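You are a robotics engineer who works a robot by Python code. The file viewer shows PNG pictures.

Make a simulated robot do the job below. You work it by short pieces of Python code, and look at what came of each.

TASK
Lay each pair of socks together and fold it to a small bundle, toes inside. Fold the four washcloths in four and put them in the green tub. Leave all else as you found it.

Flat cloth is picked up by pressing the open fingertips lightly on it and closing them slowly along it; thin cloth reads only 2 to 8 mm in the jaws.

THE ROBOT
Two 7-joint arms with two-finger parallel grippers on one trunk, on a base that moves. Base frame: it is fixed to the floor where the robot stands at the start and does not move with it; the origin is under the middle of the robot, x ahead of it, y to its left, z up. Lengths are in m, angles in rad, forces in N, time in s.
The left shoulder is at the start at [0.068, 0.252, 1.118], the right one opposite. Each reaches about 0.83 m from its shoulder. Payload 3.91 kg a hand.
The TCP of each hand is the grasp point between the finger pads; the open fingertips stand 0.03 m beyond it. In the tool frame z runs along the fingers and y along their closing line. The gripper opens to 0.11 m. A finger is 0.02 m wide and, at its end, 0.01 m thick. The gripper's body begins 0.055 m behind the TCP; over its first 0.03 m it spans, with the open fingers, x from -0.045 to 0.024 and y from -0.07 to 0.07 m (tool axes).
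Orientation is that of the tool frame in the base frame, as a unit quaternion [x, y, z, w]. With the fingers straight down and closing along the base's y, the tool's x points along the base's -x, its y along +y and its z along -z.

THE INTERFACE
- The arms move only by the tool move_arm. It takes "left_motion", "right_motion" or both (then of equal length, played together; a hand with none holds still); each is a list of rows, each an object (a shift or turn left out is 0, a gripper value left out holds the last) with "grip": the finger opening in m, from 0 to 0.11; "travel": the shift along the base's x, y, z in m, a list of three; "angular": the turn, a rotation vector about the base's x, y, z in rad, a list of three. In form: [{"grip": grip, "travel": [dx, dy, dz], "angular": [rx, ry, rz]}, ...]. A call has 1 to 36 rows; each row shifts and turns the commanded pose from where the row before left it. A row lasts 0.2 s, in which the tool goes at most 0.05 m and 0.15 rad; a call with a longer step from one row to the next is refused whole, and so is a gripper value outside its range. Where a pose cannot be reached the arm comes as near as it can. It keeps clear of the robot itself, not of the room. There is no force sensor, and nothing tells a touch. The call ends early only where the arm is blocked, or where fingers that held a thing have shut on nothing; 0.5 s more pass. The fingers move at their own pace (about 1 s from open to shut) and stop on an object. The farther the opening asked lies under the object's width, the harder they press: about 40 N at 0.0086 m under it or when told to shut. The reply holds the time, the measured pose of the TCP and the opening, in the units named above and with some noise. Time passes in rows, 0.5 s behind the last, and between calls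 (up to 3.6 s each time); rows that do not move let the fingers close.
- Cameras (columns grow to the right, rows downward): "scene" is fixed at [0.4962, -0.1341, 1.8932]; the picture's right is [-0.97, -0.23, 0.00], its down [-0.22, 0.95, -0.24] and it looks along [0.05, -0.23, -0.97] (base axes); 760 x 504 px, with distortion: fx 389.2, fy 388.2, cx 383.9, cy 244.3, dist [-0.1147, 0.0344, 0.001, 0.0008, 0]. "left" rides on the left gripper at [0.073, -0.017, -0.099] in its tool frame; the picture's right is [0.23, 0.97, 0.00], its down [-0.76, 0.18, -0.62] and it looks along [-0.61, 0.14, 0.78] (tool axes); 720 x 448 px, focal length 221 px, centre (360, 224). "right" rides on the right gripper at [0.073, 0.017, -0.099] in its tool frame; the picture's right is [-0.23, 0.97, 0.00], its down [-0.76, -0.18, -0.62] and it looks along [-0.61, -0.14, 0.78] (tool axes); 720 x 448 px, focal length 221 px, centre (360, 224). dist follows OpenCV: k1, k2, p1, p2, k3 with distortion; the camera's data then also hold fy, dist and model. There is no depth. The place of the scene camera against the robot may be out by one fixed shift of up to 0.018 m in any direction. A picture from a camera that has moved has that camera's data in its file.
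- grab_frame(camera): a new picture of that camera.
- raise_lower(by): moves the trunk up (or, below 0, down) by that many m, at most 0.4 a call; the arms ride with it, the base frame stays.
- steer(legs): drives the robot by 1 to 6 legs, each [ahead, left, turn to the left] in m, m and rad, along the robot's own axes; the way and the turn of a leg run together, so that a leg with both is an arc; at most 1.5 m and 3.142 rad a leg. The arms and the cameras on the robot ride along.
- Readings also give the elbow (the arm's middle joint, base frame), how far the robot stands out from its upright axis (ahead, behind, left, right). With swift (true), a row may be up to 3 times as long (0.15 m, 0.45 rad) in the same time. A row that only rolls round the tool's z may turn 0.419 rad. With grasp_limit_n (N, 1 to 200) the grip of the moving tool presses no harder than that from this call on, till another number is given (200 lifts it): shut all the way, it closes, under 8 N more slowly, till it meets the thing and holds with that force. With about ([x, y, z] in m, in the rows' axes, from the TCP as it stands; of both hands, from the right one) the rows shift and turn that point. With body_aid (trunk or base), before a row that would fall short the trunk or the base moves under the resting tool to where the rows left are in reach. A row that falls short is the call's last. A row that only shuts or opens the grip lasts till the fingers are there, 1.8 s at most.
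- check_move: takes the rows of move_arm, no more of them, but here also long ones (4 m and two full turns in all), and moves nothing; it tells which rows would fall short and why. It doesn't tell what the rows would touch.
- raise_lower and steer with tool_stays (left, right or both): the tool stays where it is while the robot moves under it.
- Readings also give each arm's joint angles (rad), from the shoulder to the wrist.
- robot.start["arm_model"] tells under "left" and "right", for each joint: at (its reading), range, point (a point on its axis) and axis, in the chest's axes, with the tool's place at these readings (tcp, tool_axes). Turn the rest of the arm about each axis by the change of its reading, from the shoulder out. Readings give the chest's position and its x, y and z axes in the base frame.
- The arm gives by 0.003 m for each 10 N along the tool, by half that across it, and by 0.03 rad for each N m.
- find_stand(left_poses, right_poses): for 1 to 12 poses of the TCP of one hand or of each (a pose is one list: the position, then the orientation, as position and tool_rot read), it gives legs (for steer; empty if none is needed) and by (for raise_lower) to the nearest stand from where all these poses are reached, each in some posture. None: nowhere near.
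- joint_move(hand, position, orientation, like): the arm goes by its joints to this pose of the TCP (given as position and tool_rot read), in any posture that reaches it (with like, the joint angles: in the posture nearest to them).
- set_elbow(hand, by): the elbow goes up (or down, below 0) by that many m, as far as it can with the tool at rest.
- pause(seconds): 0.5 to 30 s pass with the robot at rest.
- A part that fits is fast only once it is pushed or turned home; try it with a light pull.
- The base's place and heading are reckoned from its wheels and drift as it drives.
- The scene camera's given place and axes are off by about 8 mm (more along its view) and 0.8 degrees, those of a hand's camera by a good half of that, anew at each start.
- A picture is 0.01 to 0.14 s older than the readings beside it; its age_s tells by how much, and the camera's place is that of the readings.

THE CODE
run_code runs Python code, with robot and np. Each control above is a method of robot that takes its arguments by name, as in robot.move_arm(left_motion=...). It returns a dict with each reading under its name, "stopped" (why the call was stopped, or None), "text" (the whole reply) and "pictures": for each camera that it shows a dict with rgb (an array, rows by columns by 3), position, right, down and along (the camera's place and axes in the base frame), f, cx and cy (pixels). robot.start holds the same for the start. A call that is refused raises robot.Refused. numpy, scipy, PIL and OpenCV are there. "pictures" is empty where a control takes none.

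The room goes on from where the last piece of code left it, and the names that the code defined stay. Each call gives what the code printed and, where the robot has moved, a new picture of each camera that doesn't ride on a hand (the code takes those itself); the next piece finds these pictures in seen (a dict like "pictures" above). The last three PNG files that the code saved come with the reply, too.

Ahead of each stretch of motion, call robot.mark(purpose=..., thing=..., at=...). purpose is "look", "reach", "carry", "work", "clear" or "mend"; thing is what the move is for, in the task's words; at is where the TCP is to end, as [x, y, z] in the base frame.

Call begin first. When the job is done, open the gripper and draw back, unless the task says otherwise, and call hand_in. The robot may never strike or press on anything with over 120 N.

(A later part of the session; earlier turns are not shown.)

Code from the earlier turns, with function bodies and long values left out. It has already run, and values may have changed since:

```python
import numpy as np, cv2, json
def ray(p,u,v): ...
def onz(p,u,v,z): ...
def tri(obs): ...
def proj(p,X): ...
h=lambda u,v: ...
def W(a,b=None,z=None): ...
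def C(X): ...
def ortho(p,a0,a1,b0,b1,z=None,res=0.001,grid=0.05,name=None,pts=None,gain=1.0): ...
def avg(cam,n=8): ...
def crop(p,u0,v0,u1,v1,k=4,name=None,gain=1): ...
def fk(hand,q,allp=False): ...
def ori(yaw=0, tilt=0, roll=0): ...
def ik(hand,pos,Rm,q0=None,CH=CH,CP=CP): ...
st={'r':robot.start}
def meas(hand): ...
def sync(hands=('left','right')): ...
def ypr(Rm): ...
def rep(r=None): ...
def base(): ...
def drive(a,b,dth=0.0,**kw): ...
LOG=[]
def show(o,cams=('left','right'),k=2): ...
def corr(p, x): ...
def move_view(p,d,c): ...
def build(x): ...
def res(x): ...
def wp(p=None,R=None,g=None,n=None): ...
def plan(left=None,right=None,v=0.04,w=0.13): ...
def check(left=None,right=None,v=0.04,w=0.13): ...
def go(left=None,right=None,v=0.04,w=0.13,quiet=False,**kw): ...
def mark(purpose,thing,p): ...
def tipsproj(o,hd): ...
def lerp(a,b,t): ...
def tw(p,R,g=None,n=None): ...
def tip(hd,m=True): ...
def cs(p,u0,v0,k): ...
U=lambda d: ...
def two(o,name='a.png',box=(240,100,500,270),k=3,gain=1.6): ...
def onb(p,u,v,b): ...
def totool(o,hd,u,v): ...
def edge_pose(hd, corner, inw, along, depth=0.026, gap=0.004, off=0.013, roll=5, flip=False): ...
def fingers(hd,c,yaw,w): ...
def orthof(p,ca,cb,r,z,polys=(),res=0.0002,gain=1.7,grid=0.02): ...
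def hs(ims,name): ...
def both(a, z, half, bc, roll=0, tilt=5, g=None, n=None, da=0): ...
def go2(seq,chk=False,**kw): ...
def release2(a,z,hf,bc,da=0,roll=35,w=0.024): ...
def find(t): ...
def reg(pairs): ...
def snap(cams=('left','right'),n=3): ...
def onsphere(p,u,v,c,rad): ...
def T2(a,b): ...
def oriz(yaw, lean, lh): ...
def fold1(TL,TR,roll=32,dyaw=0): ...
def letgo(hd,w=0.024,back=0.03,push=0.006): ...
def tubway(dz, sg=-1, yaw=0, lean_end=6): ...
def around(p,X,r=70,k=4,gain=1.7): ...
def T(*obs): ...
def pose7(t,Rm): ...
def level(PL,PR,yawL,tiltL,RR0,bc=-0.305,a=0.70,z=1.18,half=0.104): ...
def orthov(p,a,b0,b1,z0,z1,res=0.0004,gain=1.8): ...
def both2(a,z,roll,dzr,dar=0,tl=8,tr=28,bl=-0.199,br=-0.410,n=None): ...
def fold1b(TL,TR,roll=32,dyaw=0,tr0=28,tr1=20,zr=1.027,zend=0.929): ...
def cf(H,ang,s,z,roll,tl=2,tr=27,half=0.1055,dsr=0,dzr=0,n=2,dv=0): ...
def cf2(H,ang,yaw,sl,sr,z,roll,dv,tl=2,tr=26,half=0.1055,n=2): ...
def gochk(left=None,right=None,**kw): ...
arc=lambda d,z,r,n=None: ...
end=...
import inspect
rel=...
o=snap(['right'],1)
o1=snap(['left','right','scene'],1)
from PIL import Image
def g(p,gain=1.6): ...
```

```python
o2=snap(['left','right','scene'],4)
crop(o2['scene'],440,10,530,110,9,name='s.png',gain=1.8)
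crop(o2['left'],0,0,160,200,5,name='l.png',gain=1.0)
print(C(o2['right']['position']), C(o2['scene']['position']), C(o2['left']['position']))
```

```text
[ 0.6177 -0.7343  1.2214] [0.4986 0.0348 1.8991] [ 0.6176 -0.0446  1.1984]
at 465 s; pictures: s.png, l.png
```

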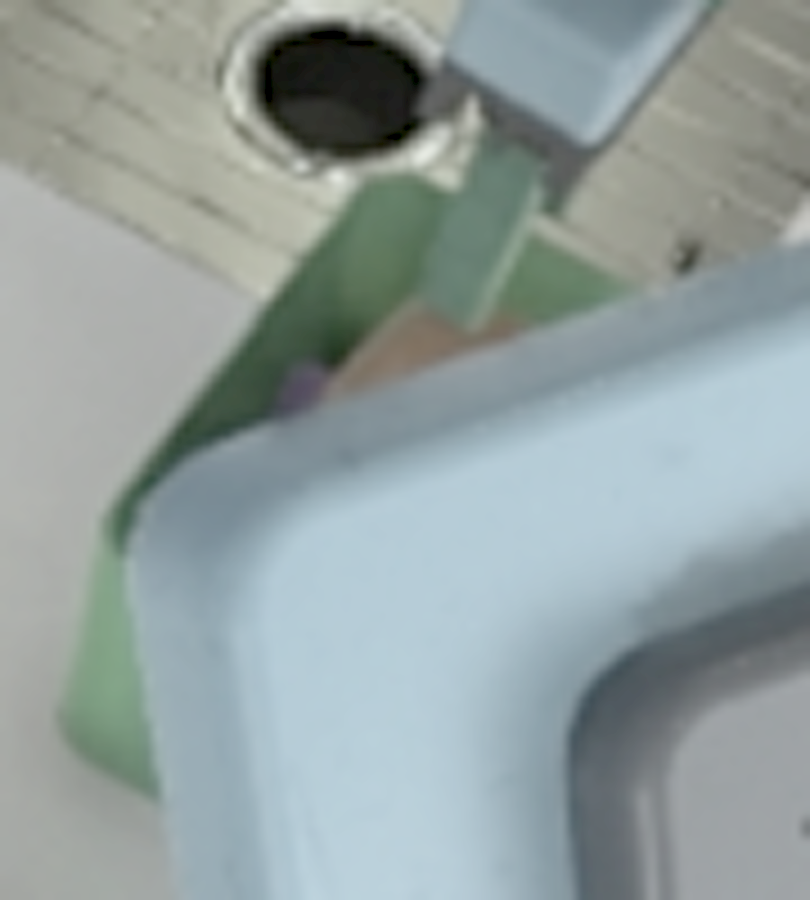

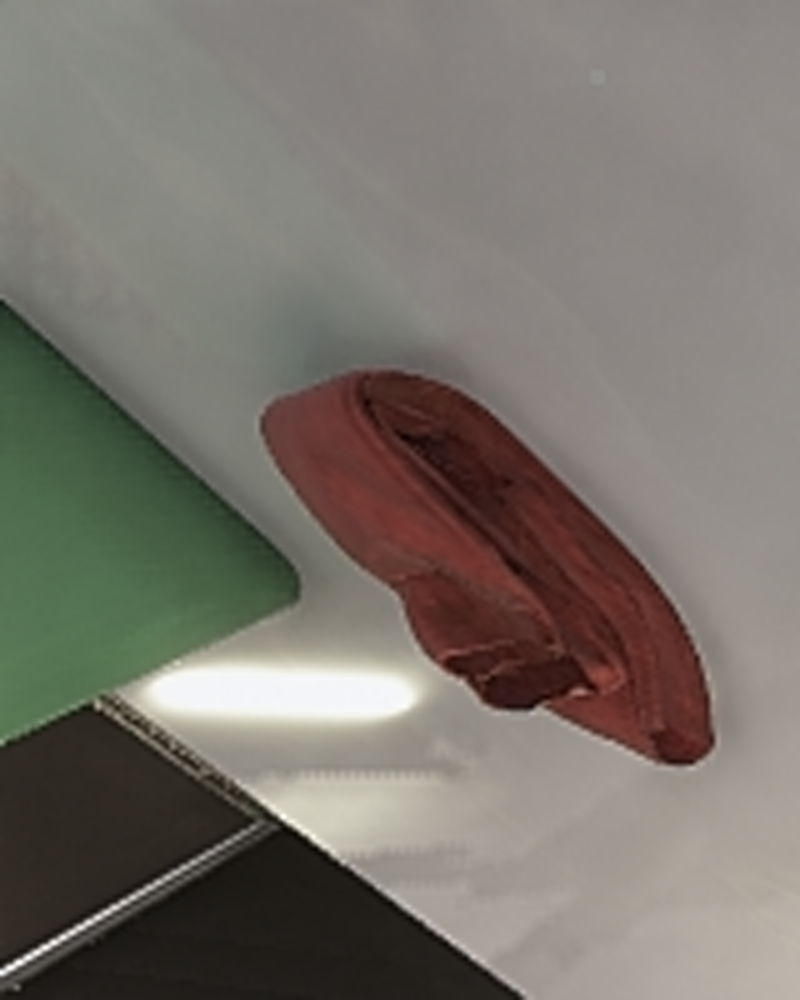

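```python
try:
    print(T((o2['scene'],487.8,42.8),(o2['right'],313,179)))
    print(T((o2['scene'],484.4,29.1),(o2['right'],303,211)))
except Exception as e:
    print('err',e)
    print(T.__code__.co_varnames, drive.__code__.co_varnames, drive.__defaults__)
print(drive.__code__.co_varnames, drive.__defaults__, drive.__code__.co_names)
```

```text
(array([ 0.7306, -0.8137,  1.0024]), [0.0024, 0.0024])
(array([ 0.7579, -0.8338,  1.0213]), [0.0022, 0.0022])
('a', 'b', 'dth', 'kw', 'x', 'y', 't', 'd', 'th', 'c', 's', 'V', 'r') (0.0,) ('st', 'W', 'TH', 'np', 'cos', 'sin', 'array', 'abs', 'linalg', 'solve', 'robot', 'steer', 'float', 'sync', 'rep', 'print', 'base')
at 465 s; pictures: none, as the robot has not moved
```

```python
p=robot.start['pictures']['scene']
for uv in [(612,12),(680,85),(758,165)]:
    try: print(onz(o2['scene'],uv[0],uv[1],0.0))
    except Exception as e: print(e)
print(st.keys() if isinstance(st,dict) else type(st))
print(LOG[-1] if not isinstance(LOG[-1],dict) else list(LOG[-1].keys()))
```

```text
[-0.4519 -2.4832  0.    ]
[-0.9097 -2.0331  0.    ]
[-1.3965 -1.6096 -0.    ]
dict_keys(['r'])
['left', 'right', 'scene', 'r']
at 465 s; pictures: none, as the robot has not moved
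```

```python
mark('clear','washcloths and socks',[0.48,-0.75,1.13])
drive(0.06,-0.373)
o3=snap(['left','right','scene'],3)
ortho(o3['right'],0.53,0.90,-0.92,-0.42,z=0.99,name='o.png',gain=1.5,res=0.0006)
crop(o3['scene'],280,0,560,300,4,name='s.png',gain=1.4)
ortho(o3['left'],0.55,0.95,-0.65,0.15,z=0.93,name='l.png',gain=1.0,res=0.0007)
```

```text
t 466.7 stopped None
  left [ 0.4891 -0.0642  1.1201] [-14.9  15.2  -8. ] w 0.0511 err [0. 0. 0.] q [ 2.44  1.21 -1.43  2.04  1.89 -1.66  0.62]
  right [ 0.4746 -0.7503  1.1301] [-0.1  4.2 -0. ] w 0.0395 err [0. 0. 0.] q [ 2.37  1.22 -1.3   1.94  1.84 -1.99  0.8 ]
base (array([ 0.0583, -0.3749]), np.float64(-0.0009715155851794388)) [0.47, 0.3, 0.62, 0.62]
at 467 s; pictures: scene, o.png, s.png, l.png
```

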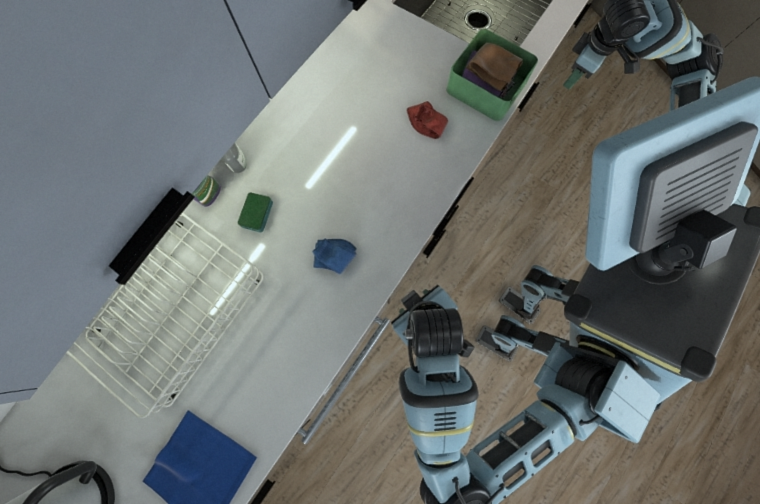

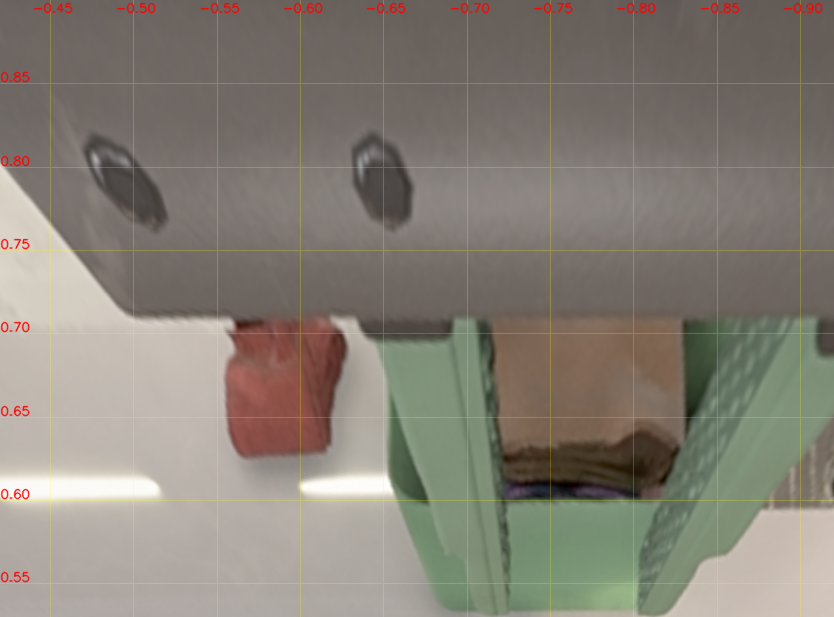

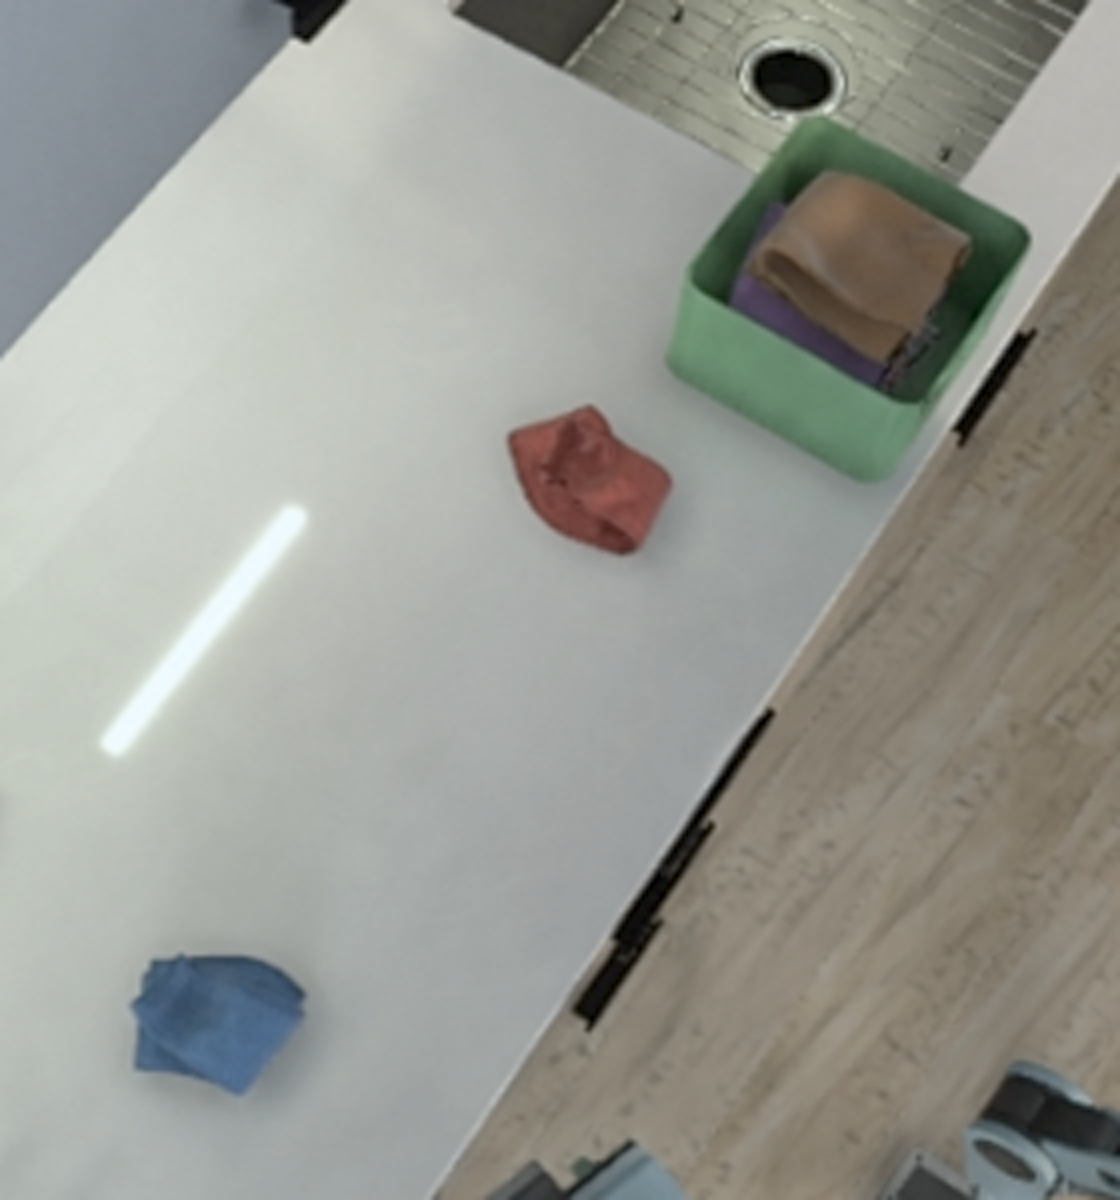

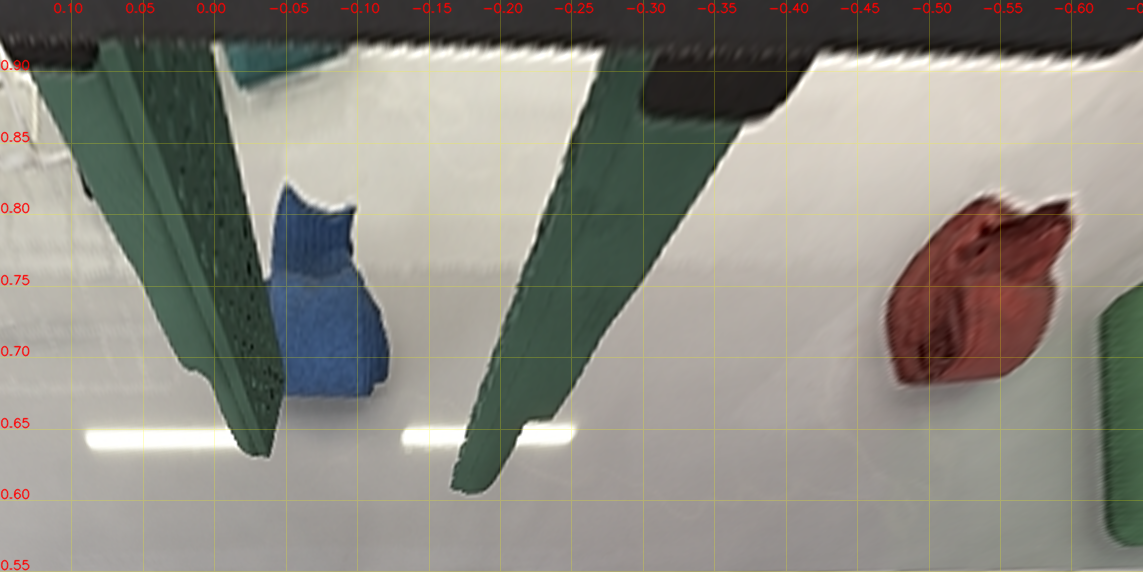

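Request:
hand_in()

```text
Handed in.
```

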